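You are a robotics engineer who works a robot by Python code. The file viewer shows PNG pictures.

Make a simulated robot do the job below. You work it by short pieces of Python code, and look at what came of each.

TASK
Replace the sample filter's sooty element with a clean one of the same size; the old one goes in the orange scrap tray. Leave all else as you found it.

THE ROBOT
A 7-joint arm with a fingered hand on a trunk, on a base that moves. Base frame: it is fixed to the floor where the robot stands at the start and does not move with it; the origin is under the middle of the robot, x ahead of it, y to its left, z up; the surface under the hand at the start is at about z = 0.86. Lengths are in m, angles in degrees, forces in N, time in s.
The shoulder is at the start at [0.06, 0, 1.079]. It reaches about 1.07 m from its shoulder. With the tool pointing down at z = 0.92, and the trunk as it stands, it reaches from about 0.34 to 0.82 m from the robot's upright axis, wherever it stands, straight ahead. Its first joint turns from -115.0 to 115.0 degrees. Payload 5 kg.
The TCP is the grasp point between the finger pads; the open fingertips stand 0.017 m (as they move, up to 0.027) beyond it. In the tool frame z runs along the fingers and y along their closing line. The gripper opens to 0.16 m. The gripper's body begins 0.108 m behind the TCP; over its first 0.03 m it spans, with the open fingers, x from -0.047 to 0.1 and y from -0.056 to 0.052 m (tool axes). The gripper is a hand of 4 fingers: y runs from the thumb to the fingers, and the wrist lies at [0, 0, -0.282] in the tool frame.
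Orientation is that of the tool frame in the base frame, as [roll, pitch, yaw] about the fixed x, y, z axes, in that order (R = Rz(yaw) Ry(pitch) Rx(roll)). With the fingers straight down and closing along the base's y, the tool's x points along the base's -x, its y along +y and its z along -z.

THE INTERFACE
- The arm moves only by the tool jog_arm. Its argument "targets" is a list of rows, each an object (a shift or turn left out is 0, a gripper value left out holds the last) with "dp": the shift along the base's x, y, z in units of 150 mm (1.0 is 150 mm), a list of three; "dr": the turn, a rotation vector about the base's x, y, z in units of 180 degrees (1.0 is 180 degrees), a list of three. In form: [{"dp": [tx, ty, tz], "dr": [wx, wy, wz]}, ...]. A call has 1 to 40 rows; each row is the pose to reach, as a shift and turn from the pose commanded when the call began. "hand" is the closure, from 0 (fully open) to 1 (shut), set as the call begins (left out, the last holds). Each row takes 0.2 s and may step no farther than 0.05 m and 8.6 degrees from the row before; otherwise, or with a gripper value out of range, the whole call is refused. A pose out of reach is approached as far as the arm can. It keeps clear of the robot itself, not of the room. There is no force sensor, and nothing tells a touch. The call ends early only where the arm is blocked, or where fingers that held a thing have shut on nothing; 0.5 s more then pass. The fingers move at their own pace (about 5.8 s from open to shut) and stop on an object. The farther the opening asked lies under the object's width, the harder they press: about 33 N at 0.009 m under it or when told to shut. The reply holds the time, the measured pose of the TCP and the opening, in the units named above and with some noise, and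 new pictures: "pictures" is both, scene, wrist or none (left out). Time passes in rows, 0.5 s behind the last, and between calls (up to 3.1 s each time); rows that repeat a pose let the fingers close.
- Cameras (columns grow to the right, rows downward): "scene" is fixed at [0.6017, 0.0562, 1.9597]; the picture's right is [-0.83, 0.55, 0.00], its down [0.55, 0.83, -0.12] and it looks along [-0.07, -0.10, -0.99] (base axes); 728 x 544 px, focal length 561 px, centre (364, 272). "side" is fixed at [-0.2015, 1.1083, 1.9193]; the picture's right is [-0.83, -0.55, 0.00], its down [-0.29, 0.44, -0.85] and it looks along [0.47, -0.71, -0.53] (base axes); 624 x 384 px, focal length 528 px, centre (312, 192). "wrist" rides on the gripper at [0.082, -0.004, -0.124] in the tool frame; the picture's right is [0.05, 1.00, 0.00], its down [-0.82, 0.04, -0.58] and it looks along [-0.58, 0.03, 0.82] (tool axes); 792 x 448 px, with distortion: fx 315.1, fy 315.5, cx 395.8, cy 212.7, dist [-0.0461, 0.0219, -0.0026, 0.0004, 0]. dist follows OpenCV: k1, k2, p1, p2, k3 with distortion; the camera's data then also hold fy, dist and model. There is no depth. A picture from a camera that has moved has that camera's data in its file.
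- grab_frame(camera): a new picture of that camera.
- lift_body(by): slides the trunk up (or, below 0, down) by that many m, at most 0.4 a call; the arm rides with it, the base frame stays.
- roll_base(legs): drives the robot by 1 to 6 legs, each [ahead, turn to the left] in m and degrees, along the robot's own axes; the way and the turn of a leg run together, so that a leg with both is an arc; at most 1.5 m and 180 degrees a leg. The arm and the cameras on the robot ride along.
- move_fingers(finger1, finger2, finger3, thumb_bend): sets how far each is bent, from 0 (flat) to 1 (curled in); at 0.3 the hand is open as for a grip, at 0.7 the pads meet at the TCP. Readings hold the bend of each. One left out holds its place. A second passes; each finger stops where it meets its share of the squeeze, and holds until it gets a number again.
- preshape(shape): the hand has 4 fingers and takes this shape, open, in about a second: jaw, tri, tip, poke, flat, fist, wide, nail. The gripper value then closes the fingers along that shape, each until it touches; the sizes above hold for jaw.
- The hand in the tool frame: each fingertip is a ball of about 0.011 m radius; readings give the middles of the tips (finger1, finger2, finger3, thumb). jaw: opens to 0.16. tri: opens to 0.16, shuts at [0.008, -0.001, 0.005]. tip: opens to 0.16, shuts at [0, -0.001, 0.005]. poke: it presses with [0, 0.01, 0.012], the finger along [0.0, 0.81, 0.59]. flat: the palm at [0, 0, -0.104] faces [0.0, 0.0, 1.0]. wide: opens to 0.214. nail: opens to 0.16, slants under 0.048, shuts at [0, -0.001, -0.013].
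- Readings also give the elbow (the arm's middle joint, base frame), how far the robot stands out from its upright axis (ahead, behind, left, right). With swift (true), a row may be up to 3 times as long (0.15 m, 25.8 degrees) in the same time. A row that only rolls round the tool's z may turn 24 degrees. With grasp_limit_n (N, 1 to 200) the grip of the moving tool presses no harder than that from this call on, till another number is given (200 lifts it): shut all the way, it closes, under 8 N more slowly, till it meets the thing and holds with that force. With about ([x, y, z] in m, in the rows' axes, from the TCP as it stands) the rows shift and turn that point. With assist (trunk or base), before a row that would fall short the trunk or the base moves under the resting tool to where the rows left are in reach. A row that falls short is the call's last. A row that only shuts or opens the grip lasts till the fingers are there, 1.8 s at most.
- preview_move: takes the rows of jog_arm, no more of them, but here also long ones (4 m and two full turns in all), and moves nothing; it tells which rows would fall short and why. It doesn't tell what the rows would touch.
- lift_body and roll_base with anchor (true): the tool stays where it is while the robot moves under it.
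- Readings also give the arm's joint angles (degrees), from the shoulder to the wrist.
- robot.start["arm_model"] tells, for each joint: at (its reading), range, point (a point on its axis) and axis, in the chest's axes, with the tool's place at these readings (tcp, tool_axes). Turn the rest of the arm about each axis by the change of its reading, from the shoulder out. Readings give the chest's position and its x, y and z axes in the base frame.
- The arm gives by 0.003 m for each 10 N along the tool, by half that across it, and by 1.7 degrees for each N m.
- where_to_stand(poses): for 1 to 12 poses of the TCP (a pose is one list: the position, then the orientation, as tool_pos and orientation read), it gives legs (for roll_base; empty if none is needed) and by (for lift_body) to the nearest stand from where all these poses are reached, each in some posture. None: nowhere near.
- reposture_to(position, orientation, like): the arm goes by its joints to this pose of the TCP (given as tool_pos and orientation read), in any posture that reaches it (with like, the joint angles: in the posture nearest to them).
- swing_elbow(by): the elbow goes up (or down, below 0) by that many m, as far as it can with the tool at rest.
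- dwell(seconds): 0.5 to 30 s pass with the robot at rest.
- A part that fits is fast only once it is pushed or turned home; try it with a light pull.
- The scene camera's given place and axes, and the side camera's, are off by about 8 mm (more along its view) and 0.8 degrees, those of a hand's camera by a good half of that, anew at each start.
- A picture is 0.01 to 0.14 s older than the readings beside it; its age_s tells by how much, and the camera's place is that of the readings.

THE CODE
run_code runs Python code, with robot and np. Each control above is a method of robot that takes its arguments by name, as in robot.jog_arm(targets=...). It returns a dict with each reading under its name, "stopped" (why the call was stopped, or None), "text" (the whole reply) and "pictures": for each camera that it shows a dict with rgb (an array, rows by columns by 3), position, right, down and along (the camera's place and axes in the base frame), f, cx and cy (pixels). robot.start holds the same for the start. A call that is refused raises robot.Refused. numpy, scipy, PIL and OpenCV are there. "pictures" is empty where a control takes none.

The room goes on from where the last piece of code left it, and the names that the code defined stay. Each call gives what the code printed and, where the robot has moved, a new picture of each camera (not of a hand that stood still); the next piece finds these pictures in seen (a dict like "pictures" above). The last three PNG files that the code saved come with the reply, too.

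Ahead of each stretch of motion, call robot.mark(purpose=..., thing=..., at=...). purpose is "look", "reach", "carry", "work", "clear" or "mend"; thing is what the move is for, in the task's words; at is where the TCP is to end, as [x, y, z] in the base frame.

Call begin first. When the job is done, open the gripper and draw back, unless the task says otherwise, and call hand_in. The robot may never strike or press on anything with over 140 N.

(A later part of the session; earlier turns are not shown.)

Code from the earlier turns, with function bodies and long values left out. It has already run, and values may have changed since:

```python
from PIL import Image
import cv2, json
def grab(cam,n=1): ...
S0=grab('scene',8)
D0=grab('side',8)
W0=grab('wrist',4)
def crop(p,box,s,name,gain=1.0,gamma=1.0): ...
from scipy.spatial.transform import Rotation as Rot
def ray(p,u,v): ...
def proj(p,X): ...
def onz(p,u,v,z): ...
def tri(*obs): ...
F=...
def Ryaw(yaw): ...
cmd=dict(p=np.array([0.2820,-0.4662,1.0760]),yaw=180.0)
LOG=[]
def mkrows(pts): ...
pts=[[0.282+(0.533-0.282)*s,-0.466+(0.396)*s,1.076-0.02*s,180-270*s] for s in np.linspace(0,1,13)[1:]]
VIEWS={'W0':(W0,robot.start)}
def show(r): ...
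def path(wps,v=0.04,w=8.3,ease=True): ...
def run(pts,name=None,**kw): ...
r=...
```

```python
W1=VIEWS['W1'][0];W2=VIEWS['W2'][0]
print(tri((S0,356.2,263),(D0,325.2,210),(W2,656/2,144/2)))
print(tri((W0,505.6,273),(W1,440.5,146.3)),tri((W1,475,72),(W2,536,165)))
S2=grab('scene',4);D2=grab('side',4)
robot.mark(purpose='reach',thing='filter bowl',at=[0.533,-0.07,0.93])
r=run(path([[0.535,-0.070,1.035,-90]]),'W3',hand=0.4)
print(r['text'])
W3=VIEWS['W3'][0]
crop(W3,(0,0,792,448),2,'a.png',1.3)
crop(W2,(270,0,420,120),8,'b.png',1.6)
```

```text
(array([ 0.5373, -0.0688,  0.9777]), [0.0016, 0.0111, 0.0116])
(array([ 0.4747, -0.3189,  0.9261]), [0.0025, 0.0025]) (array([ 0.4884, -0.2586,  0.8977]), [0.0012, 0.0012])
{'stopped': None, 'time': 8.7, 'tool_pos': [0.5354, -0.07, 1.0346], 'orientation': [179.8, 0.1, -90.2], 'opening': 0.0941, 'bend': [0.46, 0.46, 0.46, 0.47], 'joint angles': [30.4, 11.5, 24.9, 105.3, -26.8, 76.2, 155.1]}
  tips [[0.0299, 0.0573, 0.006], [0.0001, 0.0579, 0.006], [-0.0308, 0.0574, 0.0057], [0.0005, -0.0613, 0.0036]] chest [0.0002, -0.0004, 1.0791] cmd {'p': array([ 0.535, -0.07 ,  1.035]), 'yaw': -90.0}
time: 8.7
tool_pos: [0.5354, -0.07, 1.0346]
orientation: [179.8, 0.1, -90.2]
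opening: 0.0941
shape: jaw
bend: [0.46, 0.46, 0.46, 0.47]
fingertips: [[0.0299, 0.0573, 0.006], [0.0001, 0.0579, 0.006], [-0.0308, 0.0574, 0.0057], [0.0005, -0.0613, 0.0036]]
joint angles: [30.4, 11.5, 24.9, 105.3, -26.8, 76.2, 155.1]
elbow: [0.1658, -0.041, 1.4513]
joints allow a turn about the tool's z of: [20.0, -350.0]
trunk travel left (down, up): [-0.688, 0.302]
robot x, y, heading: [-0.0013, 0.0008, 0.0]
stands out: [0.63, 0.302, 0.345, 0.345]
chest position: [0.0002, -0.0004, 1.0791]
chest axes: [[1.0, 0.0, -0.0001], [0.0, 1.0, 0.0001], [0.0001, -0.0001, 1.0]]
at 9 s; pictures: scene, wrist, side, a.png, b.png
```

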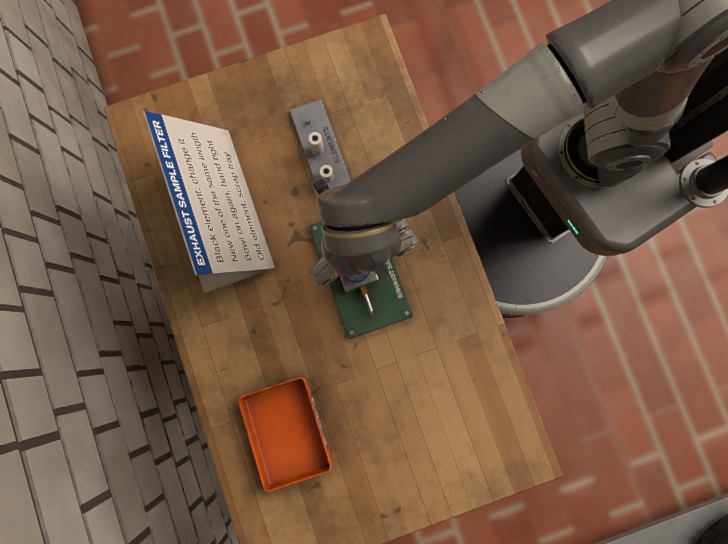

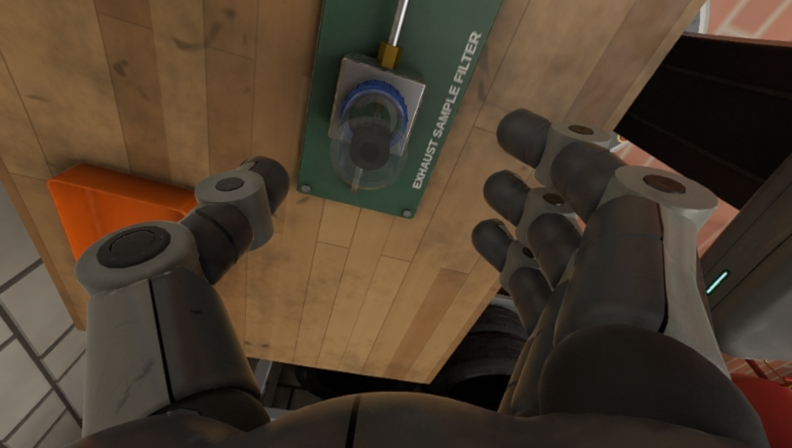

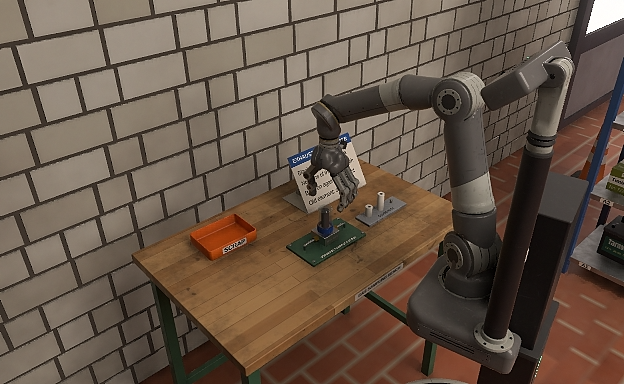

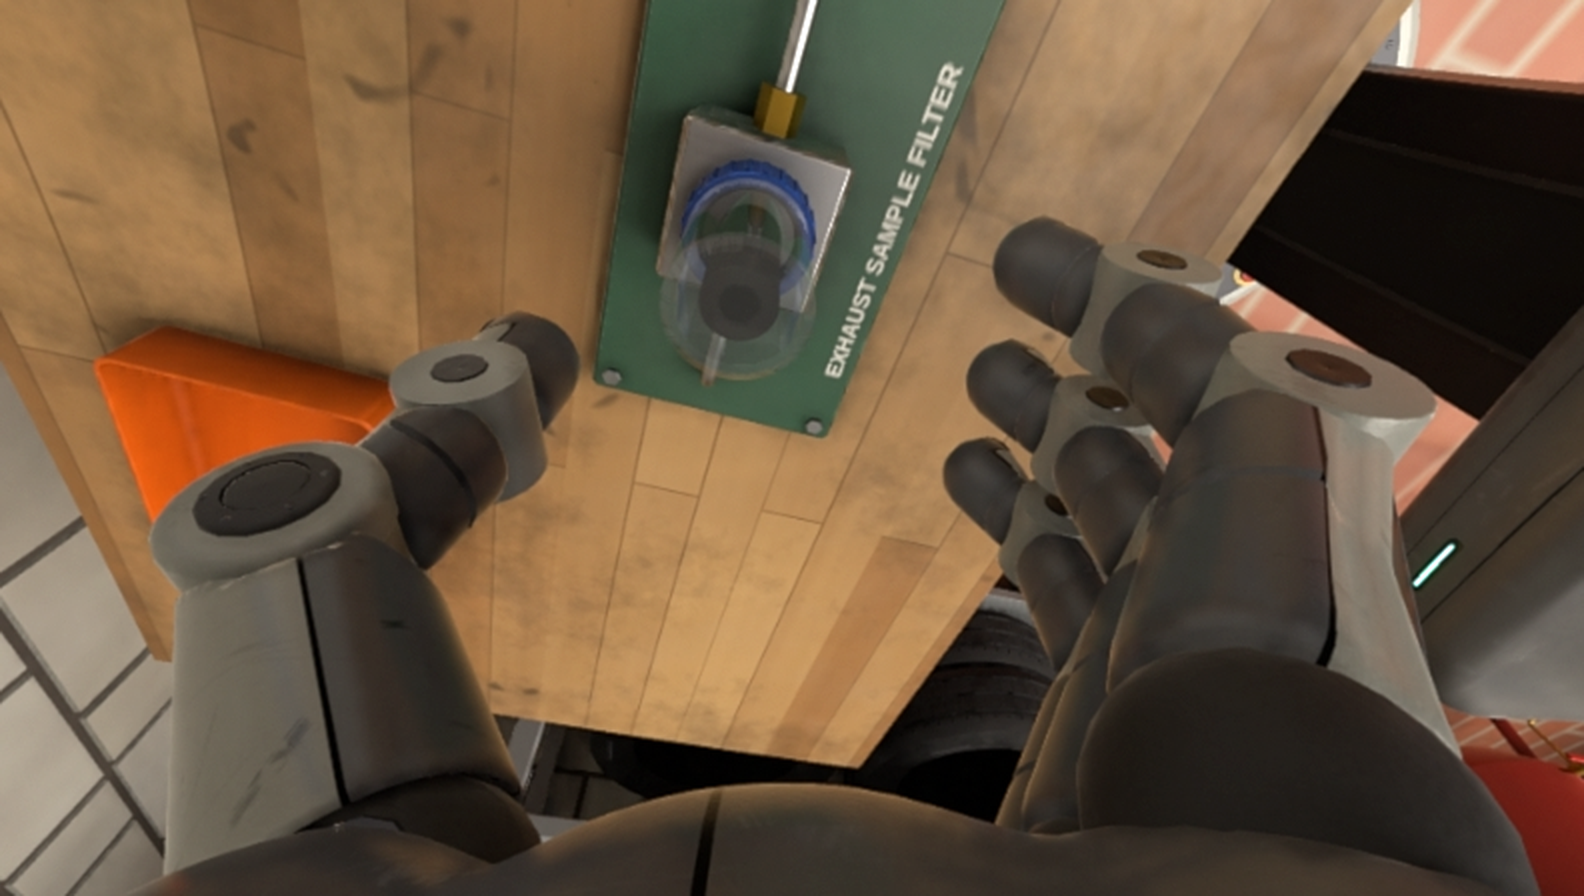

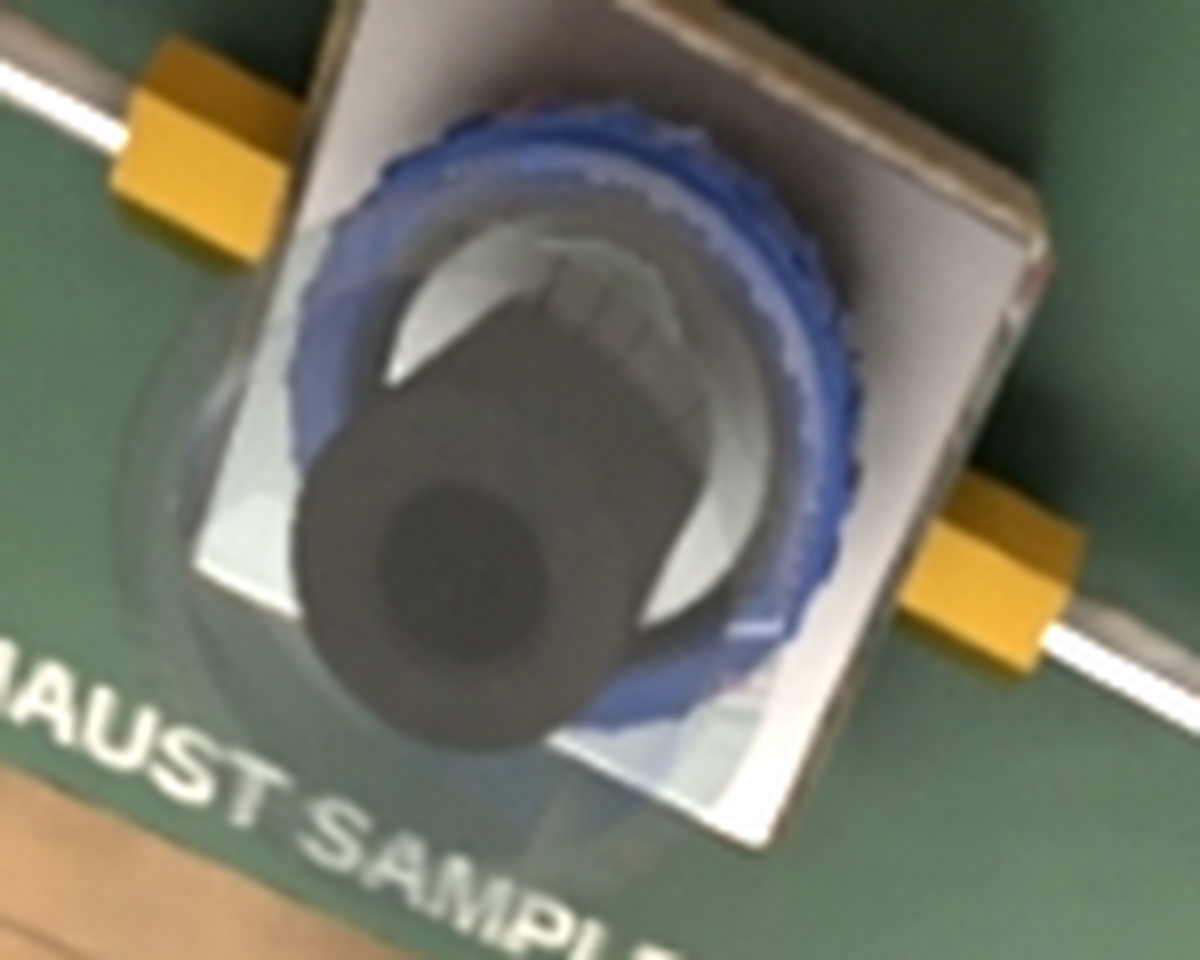

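```python
from scipy.optimize import least_squares
def toolT(r): return np.array(r['tool_pos']),Rot.from_euler('xyz',r['orientation'],degrees=True).as_matrix()
for k,(p,r) in VIEWS.items():
    t,R=toolT(r); print(k,R.T@(p['position']-t),(R.T@np.stack([p['right'],p['down'],p['along']],1)).T.ravel())
RES=0.001; X0,Y0,NX,NY=0.2,-0.65,750,1100
gx,gy=np.meshgrid(X0+RES*np.arange(NX),Y0+RES*np.arange(NY))
def ortho(p,z=0.86):
    X=np.stack([gx.ravel(),gy.ravel(),np.full(gx.size,z)],1)
    Xc=X-p['position']; c=np.stack([Xc@p['right'],Xc@p['down'],Xc@p['along']],1)
    x=c[:,0]/c[:,2];y=c[:,1]/c[:,2]
    if 'dist' in p:
        k1,k2,p1,p2,_=p['dist'];r2=x*x+y*y;k=1+k1*r2+k2*r2*r2
        u=(x*k+2*p1*x*y+p2*(r2+2*x*x))*p['f']+p['cx'];v=(y*k+p1*(r2+2*y*y)+2*p2*x*y)*p['fy']+p['cy']
    else: u=x*p['f']+p['cx'];v=y*p['f']+p['cy']
    u[c[:,2]<0.01]=-10
    return cv2.remap(p['rgb'],(u-0.5).reshape(gx.shape).astype(np.float32),(v-0.5).reshape(gx.shape).astype(np.float32),cv2.INTER_CUBIC)
O={k:ortho(p) for k,p in dict(S=S0,W0=W0,W1=W1,W2=W2,W3=W3,D=D0).items()}
Image.fromarray(np.vstack([np.hstack([O[k] for k in ('S','W0','W1')]),np.hstack([O[k] for k in ('W2','W3','D')])])).resize((1500,1466)).save('a.png')
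crop(W3,(290,40,440,230),6,'b.png',1.7)
crop(W3,(460,90,600,280),6,'c.png',1.7)
```

```text
W0 [ 0.0835 -0.0043 -0.1238] [ 0.0521  0.9987  0.0007 -0.8146  0.0429 -0.5784 -0.5776  0.0295  0.8157]
W1 [ 0.0815 -0.0045 -0.1255] [ 0.0516  0.9986 -0.0012 -0.8159  0.0415 -0.5766 -0.5759  0.0308  0.8169]
W2 [ 0.0808 -0.0041 -0.1251] [ 0.0507  0.9987 -0.0001 -0.8159  0.0415 -0.5766 -0.5758  0.0294  0.817 ]
W3 [ 0.0807 -0.0037 -0.1245] [ 0.0511  0.9987 -0.0011 -0.8172  0.0412 -0.5748 -0.5741  0.0302  0.8183]
at 9 s; pictures: a.png, b.png, c.png
```

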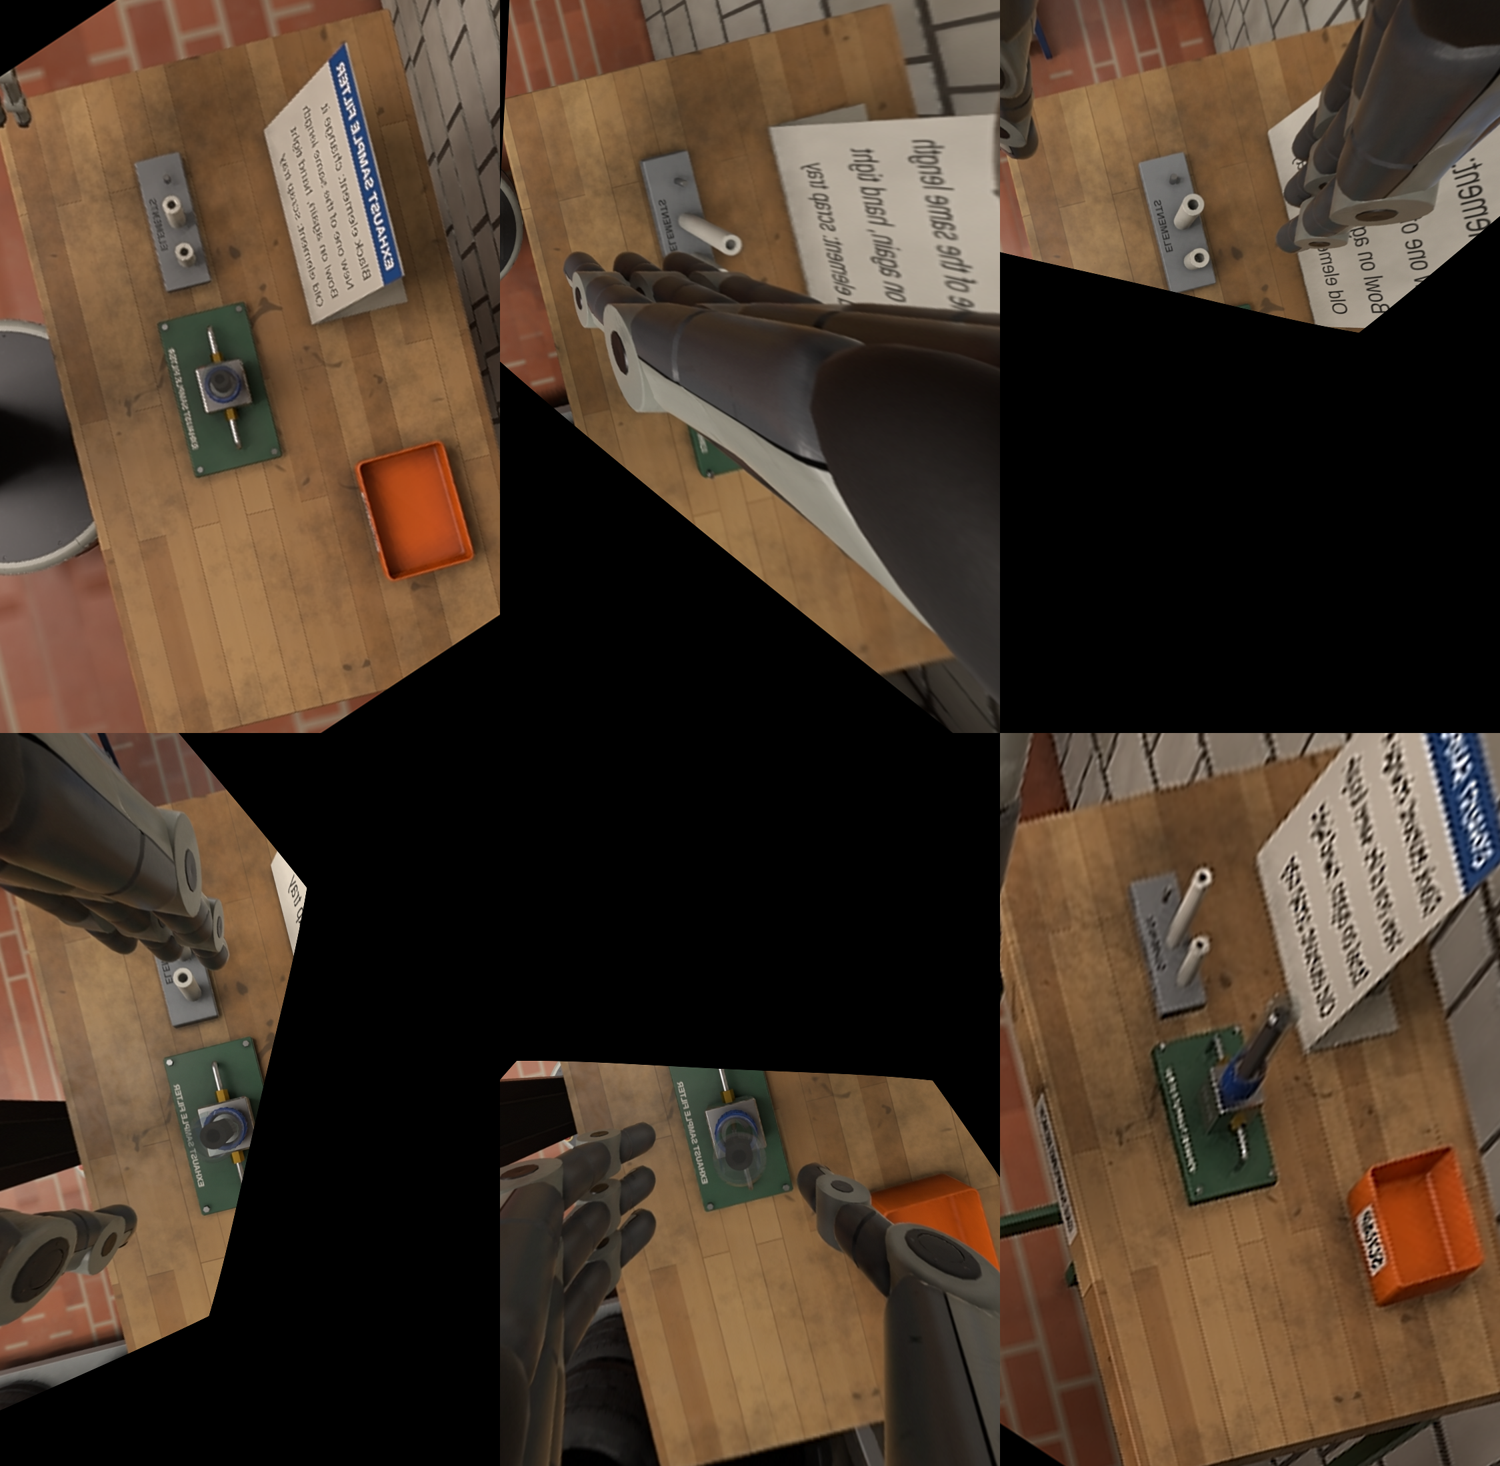

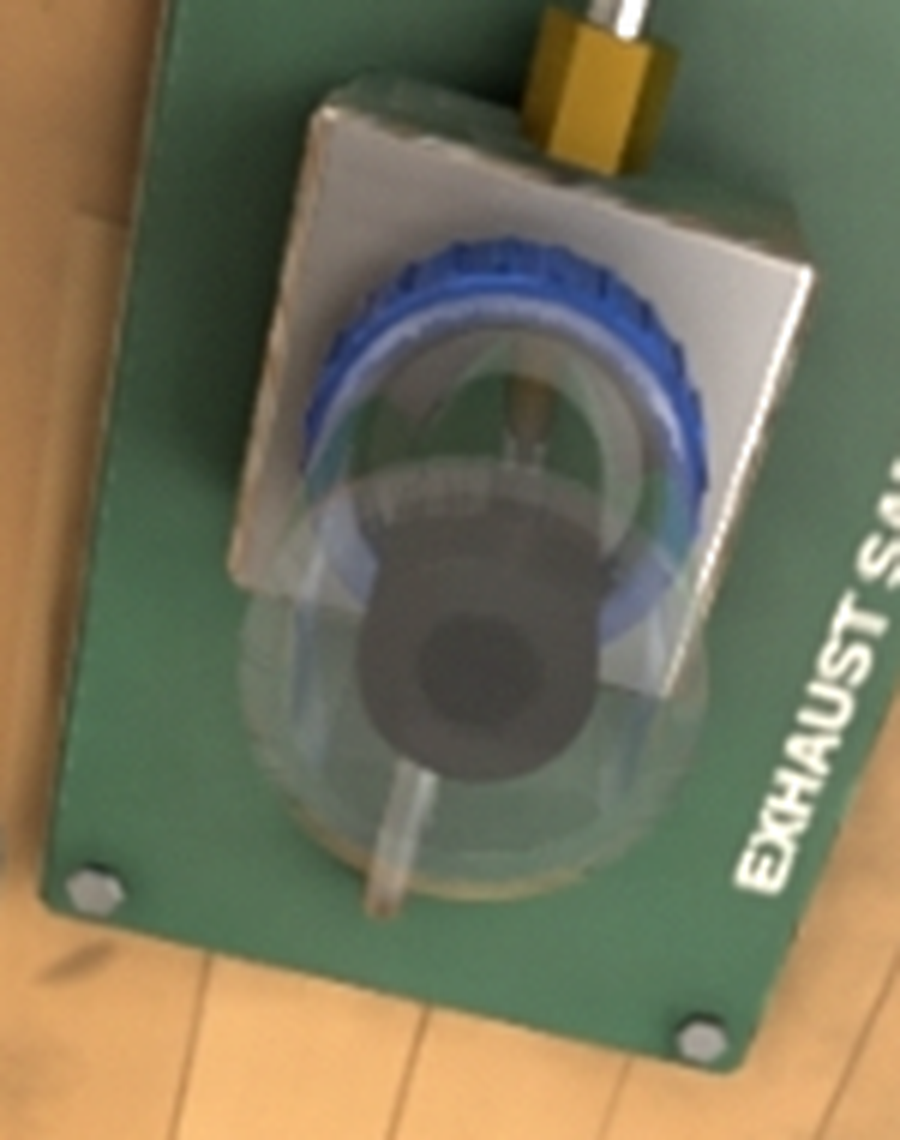

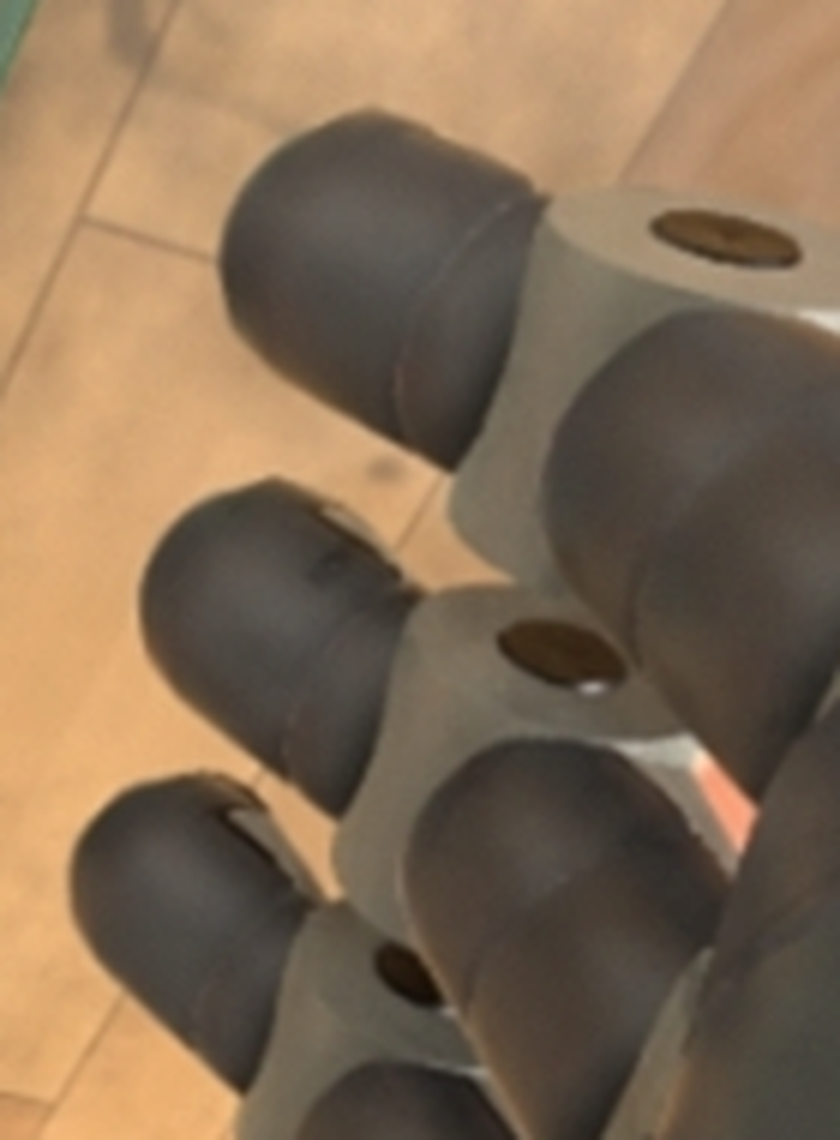

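```python
for i in range(3):
    q=grab('wrist'); print(q['position'],q['along'])
print(W3['position'],W3['along'])
def hp(im):
    g=cv2.cvtColor(im,cv2.COLOR_RGB2GRAY).astype(np.float32)
    a=cv2.GaussianBlur(g,(0,0),1.3);b=cv2.GaussianBlur(g,(0,0),8)
    return (a-b)/(b+10)
def woodmask(im):
    h=cv2.cvtColor(cv2.GaussianBlur(im,(0,0),1),cv2.COLOR_RGB2HSV)
    return ((h[...,0]>=11)&(h[...,0]<=20)&(h[...,1]>85)&(h[...,1]<190)&(h[...,2]>70)).astype(np.uint8)
def match(pa,pb,oa=None,ob=None,h=22,sr=14,thr=0.6,step=18,z=0.86):
    oa=ortho(pa,z) if oa is None else oa; ob=ortho(pb,z) if ob is None else ob
    A,B=hp(oa),hp(ob); k=np.ones((2*h+9,2*h+9),np.uint8)
    ma=cv2.erode(cv2.morphologyEx(woodmask(oa),cv2.MORPH_CLOSE,np.ones((9,9))),k);mb=cv2.erode(cv2.morphologyEx(woodmask(ob),cv2.MORPH_CLOSE,np.ones((9,9))),k)
    out=[]
    for y in range(h+sr,NY-h-sr-1,step):
        for x in range(h+sr,NX-h-sr-1,step):
            if not(ma[y,x] and mb[y,x]):continue
            c=cv2.matchTemplate(B[y-h-sr:y+h+sr+1,x-h-sr:x+h+sr+1],A[y-h:y+h+1,x-h:x+h+1],cv2.TM_CCOEFF_NORMED)
            j,i=np.unravel_index(c.argmax(),c.shape)
            if c[j,i]<thr or min(i,j)<1 or max(i,j)>2*sr-1:continue
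            g=np.array([c[j,i+1]-c[j,i-1],c[j+1,i]-c[j-1,i]])/2
            H=np.array([[c[j,i+1]+c[j,i-1]-2*c[j,i],(c[j+1,i+1]+c[j-1,i-1]-c[j+1,i-1]-c[j-1,i+1])/4],[0,c[j+1,i]+c[j-1,i]-2*c[j,i]]]);H[1,0]=H[0,1]
            if np.linalg.eigvalsh(H).max()>-0.025:continue
            d=-np.linalg.solve(H,g)
            if np.abs(d).max()>1:continue
            Xa=[X0+RES*x,Y0+RES*y,z];Xb=[X0+RES*(x+i-sr+d[0]),Y0+RES*(y+j-sr+d[1]),z]
            out.append(np.r_[proj(pa,Xa)[0],proj(pb,Xb)[0]])
    return np.array(out)
CAM=dict(S=S0,W0=W0,W1=W1,W2=W2,W3=W3,D=D0)
M={}
for a,b in [('S','W0'),('S','W1'),('S','W2'),('S','W3'),('W0','W1'),('W1','W2'),('W2','W3'),('W0','W2'),('S','D')]:
    M[a,b]=match(CAM[a],CAM[b],O[a],O[b],sr=35 if b=='D' else 16,thr=0.5 if b=='D' else 0.65); print(a,b,len(M[a,b]))
def sheet(items,name,h=14,s=12,gain=1.5):
    tiles=[]
    for p,u,v in items:
        Mx=np.array([[s,0,-(u-0.5-h)*s-0.5],[0,s,-(v-0.5-h)*s-0.5]],np.float32)
        t=cv2.warpAffine(np.clip(p['rgb']*gain,0,255).astype(np.uint8),Mx,(2*h*s,2*h*s),flags=cv2.INTER_CUBIC)
        cv2.drawMarker(t,(h*s,h*s),(255,0,0),cv2.MARKER_CROSS,2*s,1); tiles.append(t)
    while len(tiles)%4: tiles.append(np.zeros_like(tiles[0]))
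    Image.fromarray(np.vstack([np.hstack(tiles[i:i+4]) for i in range(0,len(tiles),4)])).save(name)
PT={
'long':{'S':(315.2,138.2),'D':(381.1,193.8),'W0':(505.6,273),'W1':(440.5,146.3)},
'short':{'S':(326.2,171.2),'D':(369.1,206.5),'W1':(475.2,72.2),'W2':(536,165)},
'old':{'S':(356.2,263),'W2':(270+464/8,573/8),'W3':(290+480/6,40+668/6)},
'sA':{'S':(315,228),'D':(338,218.7),'W2':(486,52.3)},
'sB':{'S':(369,209),'D':(362.8,232.6),'W2':(422.5,158)},
'sC':{'S':(407,313),'D':(313.8,261.5),'W2':(207.3,56.3),'W3':(407,213.5)},
'sD':{'S':(351.75,332.75),'D':(290.3,245.2),'W3':(305.8,188.7)},
}
sheet([(CAM[c],*uv) for k in PT for c,uv in PT[k].items() if c!='D'],'a.png')
```

```text
[ 0.5393 -0.1509  1.1589] [-0.031   0.5756 -0.8172]
[ 0.5393 -0.1509  1.1589] [-0.031   0.5756 -0.8172]
[ 0.5393 -0.1509  1.1589] [-0.031   0.5756 -0.8172]
[ 0.5393 -0.1509  1.1589] [-0.031   0.5756 -0.8172]
S W0 123
S W1 137
S W2 118
S W3 118
W0 W1 108
W1 W2 34
W2 W3 19
W0 W2 20
S D 295
at 9 s; pictures: a.png
```

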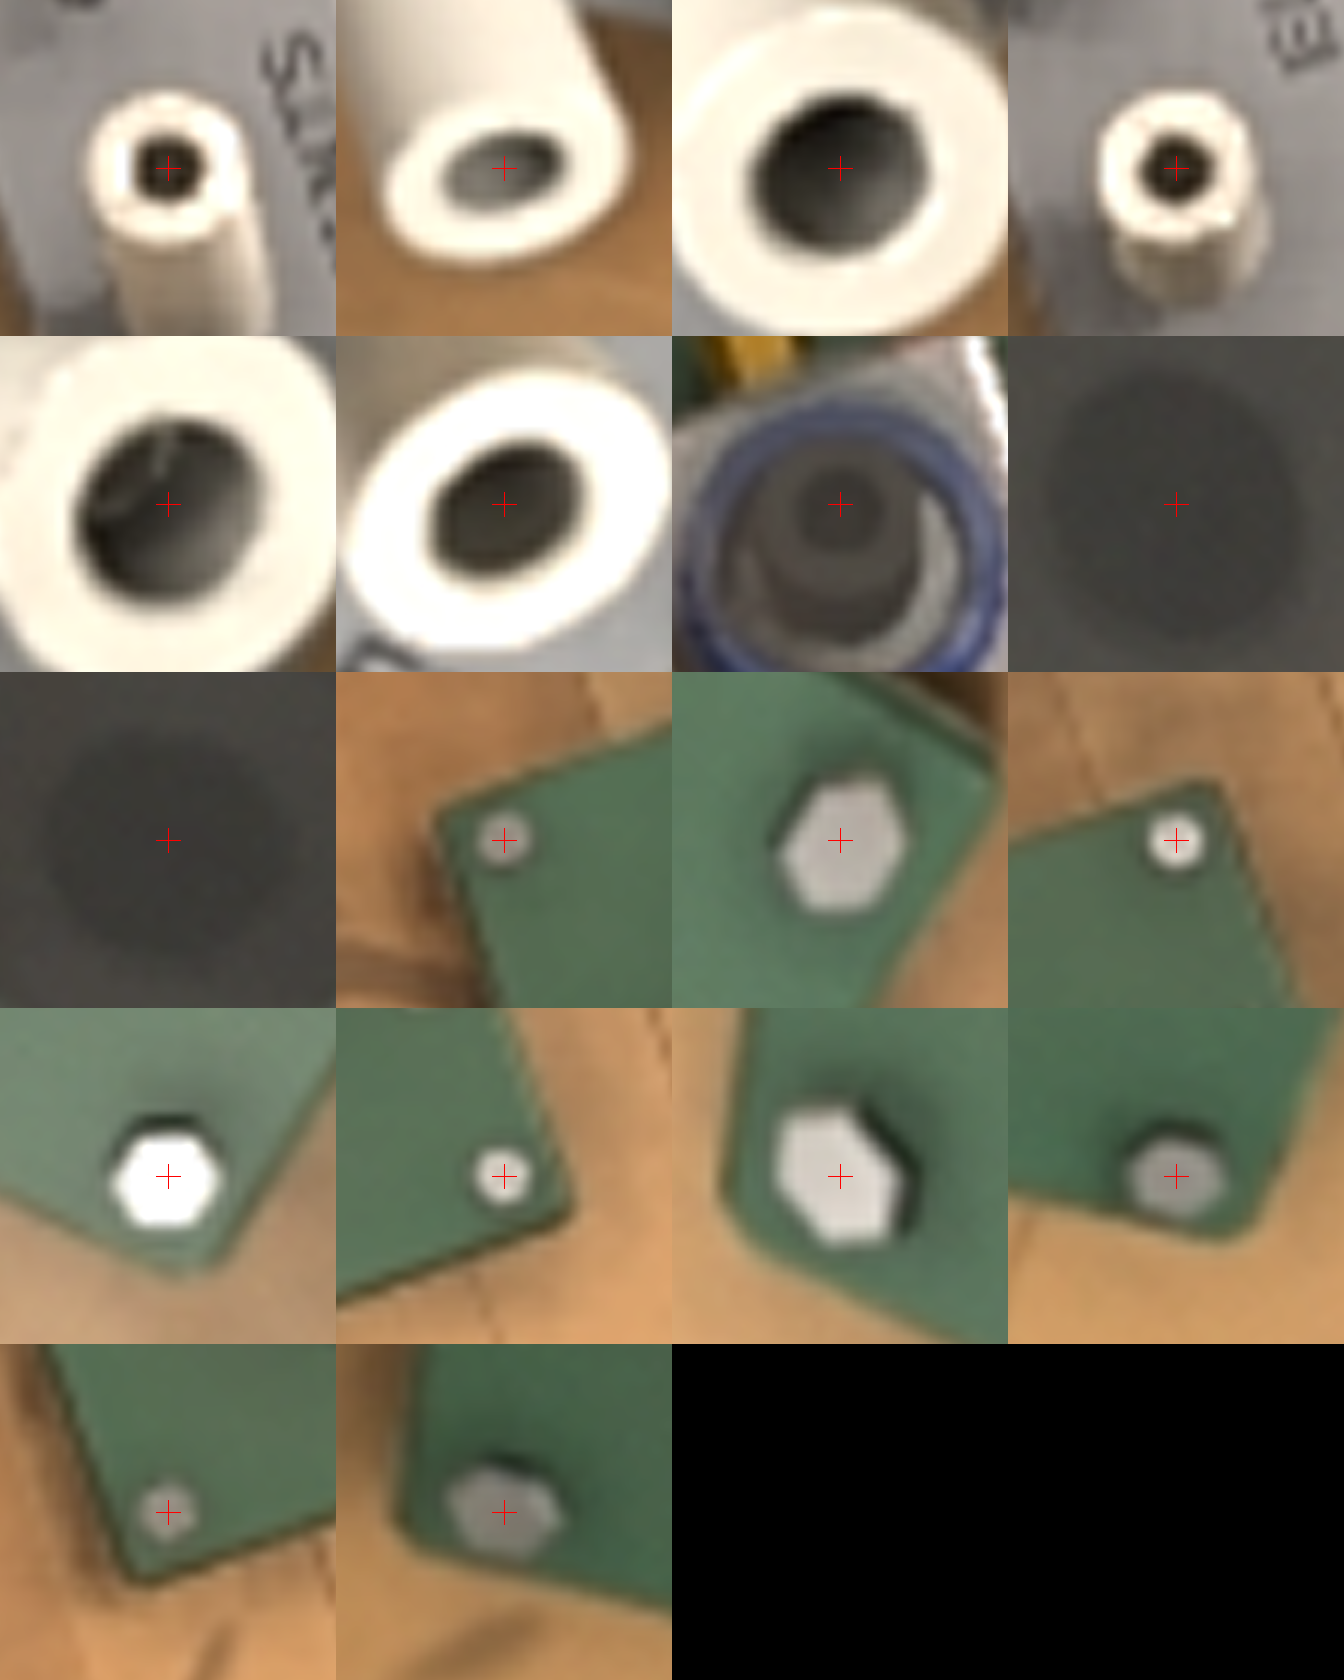

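```python
def camR(p):
    R=np.stack([p['right'],p['down'],p['along']],1);U,_,V=np.linalg.svd(R);return U@V
def adj(p,d):
    R=camR(p);q=dict(p);q['position']=p['position']+R@d[:3]
    R2=R@Rot.from_rotvec(d[3:6]).as_matrix();q['right'],q['down'],q['along']=R2.T;return q
def rays(p,uv):
    uv=np.asarray(uv,float).reshape(-1,2)
    if 'dist' in p:
        K=np.array([[p['f'],0,p['cx']],[0,p['fy'],p['cy']],[0,0,1]])
        xy=cv2.undistortPoints(np.ascontiguousarray(uv[:,None]),K,np.array(p['dist']))[:,0]
    else: xy=(uv-[p['cx'],p['cy']])/p['f']
    return xy[:,:1]*p['right']+xy[:,1:]*p['down']+p['along']
def onzs(p,uv,z):
    d=rays(p,uv);return p['position']+d*((z-p['position'][2])/d[:,2:])
def BA(CAM,M,PT,sp=0.0004,sa=0.06):
    W=[k for k in CAM if k[0]=='W'];K=list(PT)
    def unpack(x):
        C={'S':adj(CAM['S'],x[0:6]),'D':adj(CAM['D'],x[6:12])}
        for i,k in enumerate(W):C[k]=adj(adj(CAM[k],x[12:18]),x[19+6*i:25+6*i])
        return C,x[18],x[19+6*len(W):].reshape(-1,3)
    def res(x,det=False):
        C,z,X=unpack(x);o=[]
        for (a,b),m in M.items():
            if len(m)==0:continue
            e=(onzs(C[a],m[:,:2],z)-onzs(C[b],m[:,2:],z))[:,:2]
            if det:print(a,b,np.median(np.abs(e))*1000)
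            e=e.ravel()/(0.002 if 'D' in(a,b) else 0.0007); o.append(np.sign(e)*np.sqrt(np.log1p(e*e)))
        for k,Xk in zip(K,X):
            for c,uv in PT[k].items():
                e=proj(C[c],Xk)[0]-uv;o.append(e/(0.7 if c=='D' else 0.3))
                if det and np.abs(e).max()>0.6:print(k,c,e)
        sg=np.r_[[.008,.008,.015],[np.radians(.8)]*3]
        o+=[x[:6]/sg,x[6:12]/sg,x[12:18]/(sg*.55)]
        o.append(x[19:19+6*len(W)]/np.tile([sp]*3+[np.radians(sa)]*3,len(W)))
        return np.concatenate(o)
    x0=np.r_[np.zeros(18),0.86,np.zeros(6*len(W)),np.ravel([tri(*[(CAM[c],*uv) for c,uv in PT[k].items()])[0] for k in K])]
    s=least_squares(res,x0,x_scale=0.001);res(s.x,True)
    sd=np.sqrt(np.diag(np.linalg.inv(s.jac.T@s.jac)))
    C,z,X=unpack(s.x)
    print('S',s.x[:6],'D',s.x[6:12]);print('W',s.x[12:18],sd[12:18]);print('z',z,sd[18]);print(s.x[19:19+6*len(W)].reshape(-1,6))
    for k,Xk,e in zip(K,X,sd[19+6*len(W):].reshape(-1,3)):print(k,Xk,e)
    return C,z,dict(zip(K,X)),s.x
C,ZT,XP,xs=BA(CAM,M,PT)
print('plate centre',np.mean([XP[k] for k in('sA','sB','sC','sD')],0))
```

```text
S W0 0.09596606529518881
S W1 0.06293227352321962
S W2 0.08725692809716593
S W3 0.08193983283270867
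W0 W1 0.06805709864643461
W1 W2 0.08032056119805508
W2 W3 0.14360256920816633
W0 W2 0.0972723936739639
S D 0.214319449571225
old S [-0.0328  0.7027]
S [-0.0078  0.0052 -0.0032 -0.0001 -0.0002  0.0005] D [-0.0024  0.003   0.0055  0.0031 -0.0103  0.0069]
W [0.0027 0.0025 0.001  0.0007 0.004  0.0017] [0.0003 0.0028 0.0039 0.0006 0.0011 0.0013]
z 0.8565855054354959 0.004820958208929312
[[ 0.0003  0.0003 -0.0003  0.0005  0.0004  0.0021]
 [-0.0001  0.0002  0.0008  0.0003 -0.001   0.0004]
 [-0.0006 -0.0005  0.0001 -0.0002 -0.0003 -0.0015]
 [ 0.0004  0.     -0.0005 -0.0006  0.001  -0.001 ]]
long [ 0.4755 -0.3173  0.9314] [0.0004 0.0003 0.0048]
short [ 0.4903 -0.2591  0.9051] [0.0003 0.0003 0.0048]
old [ 0.5465 -0.0668  0.9788] [0.0004 0.0004 0.0048]
sA [ 0.5681 -0.1851  0.8691] [0.0004 0.0009 0.0057]
sB [ 0.4575 -0.1578  0.8703] [0.0007 0.0005 0.0051]
sC [0.5107 0.055  0.8714] [0.0005 0.0007 0.0049]
sD [0.6207 0.0275 0.8713] [0.0006 0.0007 0.0049]
plate centre [ 0.5393 -0.0651  0.8705]
at 9 s; pictures: none, as the robot has not moved
```

```python
def circ(c,r,z,n=90):
    a=np.linspace(0,2*np.pi,n);return np.stack([c[0]+r*np.cos(a),c[1]+r*np.sin(a),np.full(n,z)],1)
def ball(p,c,r,n=60):
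    d=c-p['position'];d/=np.linalg.norm(d);u=np.cross(d,[1,0.3,0.1]);u/=np.linalg.norm(u);v=np.cross(d,u)
    a=np.linspace(0,2*np.pi,n)[:,None];return c+r*(np.cos(a)*u+np.sin(a)*v)
COL=[(255,0,0),(0,255,0),(255,255,0),(0,255,255),(255,0,255),(255,255,255)]
def over(p,curves,box,s,name,gain=1.5):
    a=np.clip(p['rgb']*gain,0,255).astype(np.uint8)
    im=np.array(Image.fromarray(a).crop(box).resize(((box[2]-box[0])*s,(box[3]-box[1])*s),Image.BICUBIC))
    for i,c in enumerate(curves):
        for u in (proj(p,c)-box[:2])*s: cv2.circle(im,(int(u[0]),int(u[1])),1,COL[i%6],-1)
    Image.fromarray(im).save(name)
# nominal mount, averaged
mt=np.mean([toolT(r)[1].T@(p['position']-toolT(r)[0]) for p,r in VIEWS.values()],0)
mR=Rot.from_matrix([toolT(r)[1].T@camR(p) for p,r in VIEWS.values()]).mean().as_matrix()
print(mt,mR)
def tool_from_cam(p):
    R=camR(p)@mR.T;return p['position']-R@mt,R
WC=xs[12:18].copy()
t,R=tool_from_cam(W3);print(t)
p=adj(W3,WC)
tips=np.array([[.03,.0575,.006],[0,.0575,.006],[-.03,.0575,.006],[0,-.0605,.004]])
over(p,[ball(p,t+R@x,0.011) for x in tips],(220,90,570,280),4,'a.png')
c=XP['old']
cur=[circ(c,.0125,c[2]),circ(c,.022,0.992),circ(c,.025,0.922),circ(c,.025,0.902)]
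over(C['W3'],cur,(290,40,440,230),6,'b.png');over(C['D'],cur,(300,195,350,250),18,'c.png')
```

```text
[ 0.0816 -0.0042 -0.1247] [[ 0.0514 -0.8159 -0.5759]
 [ 0.9987  0.0417  0.03  ]
 [-0.0004 -0.5766  0.817 ]]
[ 0.5349 -0.0693  1.0342]
at 9 s; pictures: a.png, b.png, c.png
```

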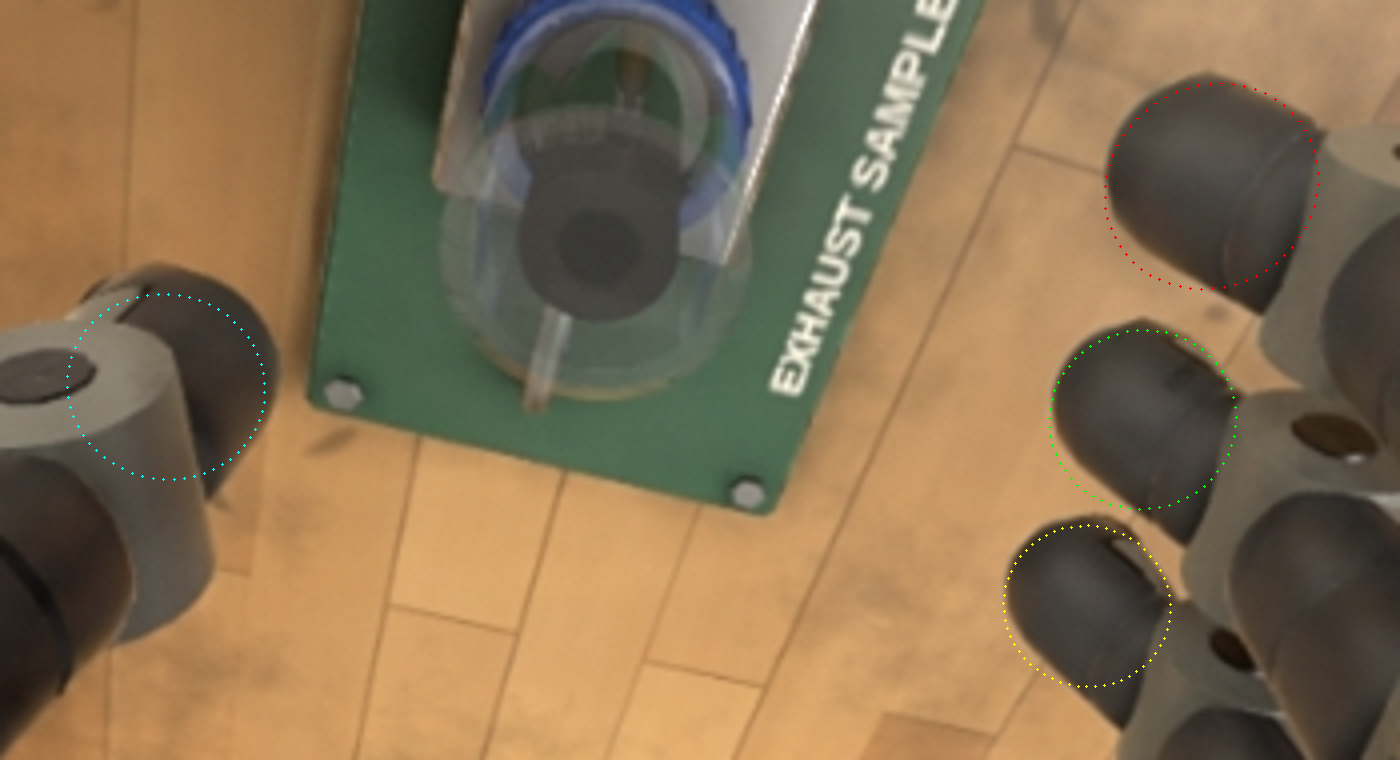

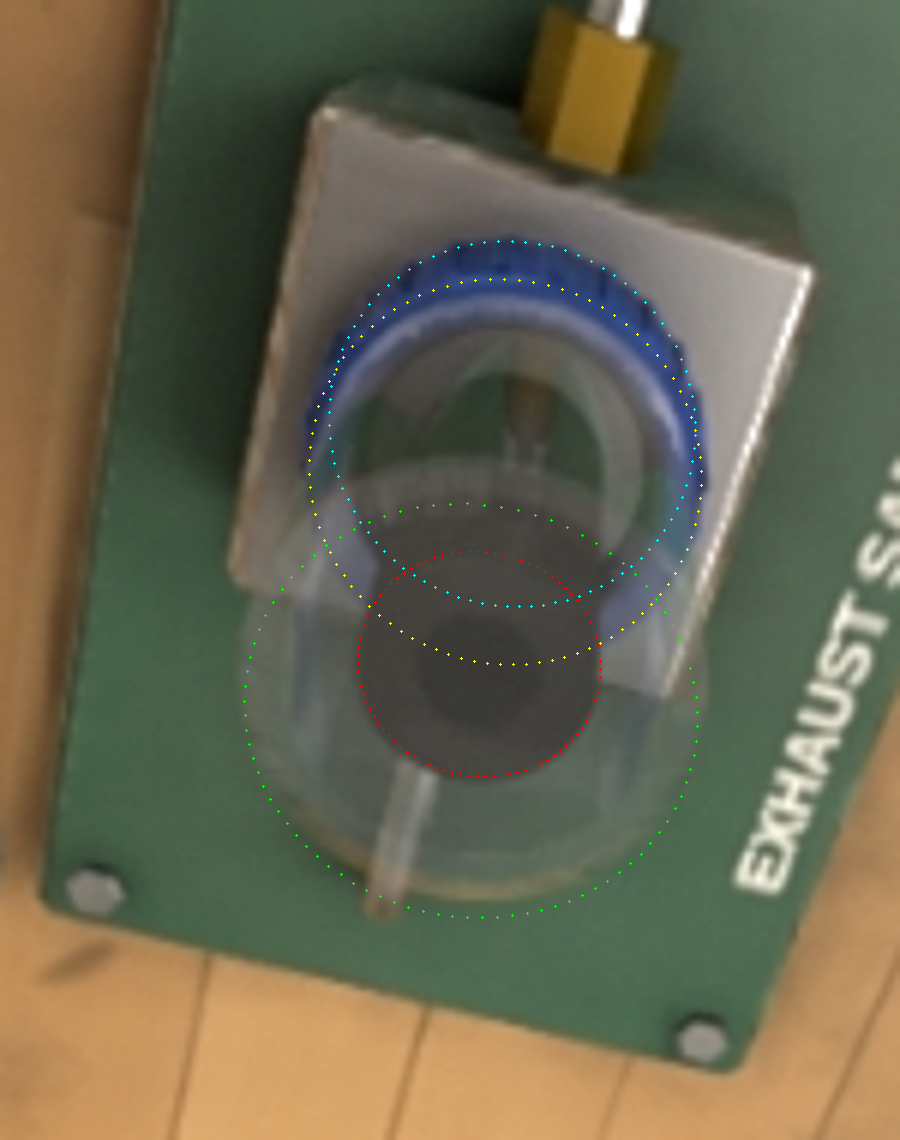

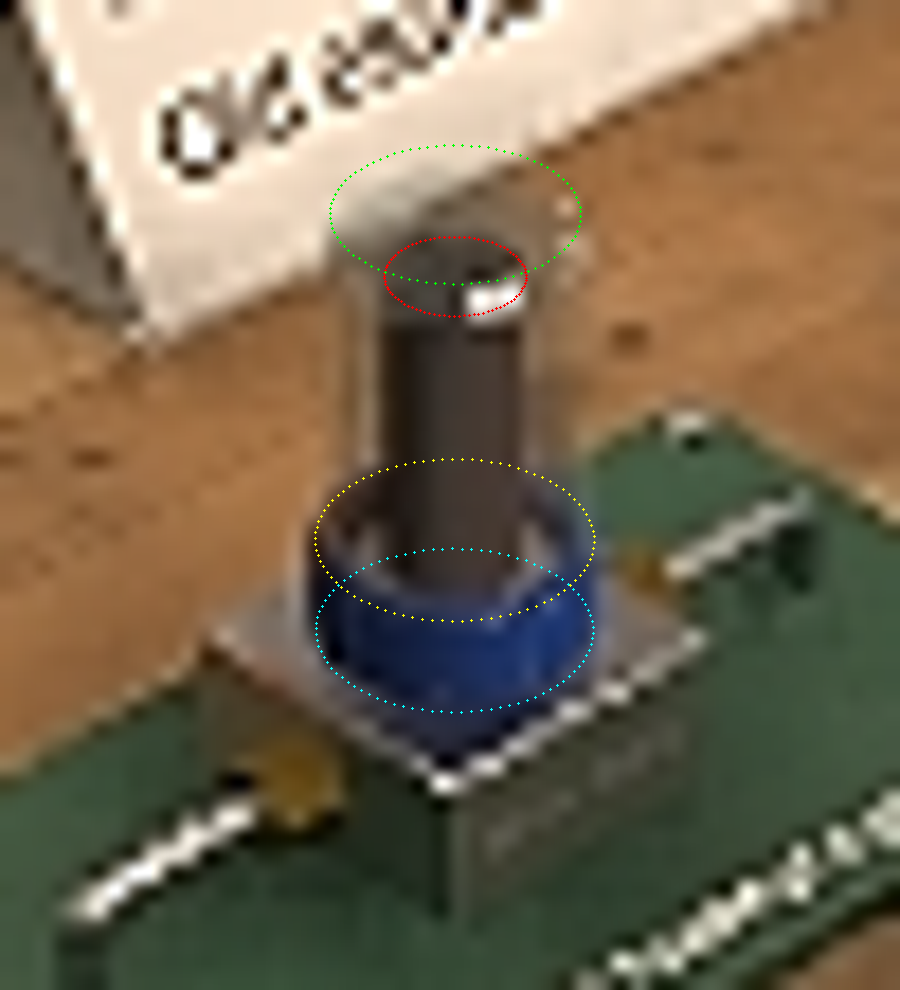

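```python
DZ=0.86-ZT
WC2=WC.copy(); WC2[:3]+=mR.T@np.array([0,0,-DZ])
for k in C: C[k]['position']=C[k]['position']+[0,0,DZ]
for k in XP: XP[k]=XP[k]+[0,0,DZ]
def fixcam(p,k):
    q=dict(p)
    for a in('position','right','down','along'):q[a]=C[k][a]
    return q
print(tri((C['W2'],270+1040/8,240/8),(C['W3'],290+325/6,40+112/6)))
print(tri((C['W2'],270+760/8,838/8),(C['W3'],290+805/6,40+270/6)))
print(tri((C['W2'],270+198/8,563/8),(C['W3'],290+665/6,40+693/6),(C['D'],300+447/18,195+785/18)))
print('rack',tri((C['W1'],515,37),(C['W2'],509,108)),tri((C['W1'],410.5,202.5),(C['W0'],418.8,237.4)))
c=XP['old']
cur=[circ(c,.0125,c[2]),circ(c,.023,0.988),circ(c,.0255,0.926),circ(c,.0255,0.906)]
over(C['W3'],cur,(290,40,440,230),6,'b.png');over(C['D'],cur,(300,195,350,250),18,'c.png');over(C['W2'],cur,(270,0,420,120),8,'a.png')
```

```text
(array([ 0.5704, -0.1058,  0.9049]), [0.0002, 0.0002])
(array([ 0.5084, -0.0896,  0.9038]), [0.0002, 0.0002])
(array([ 0.5234, -0.0286,  0.904 ]), [0.0002, 0.0001, 0.0003])
rack (array([ 0.5259, -0.2284,  0.8664]), [0.0, 0.0]) (array([ 0.4789, -0.4196,  0.8682]), [0.0001, 0.0001])
at 9 s; pictures: b.png, c.png, a.png
```

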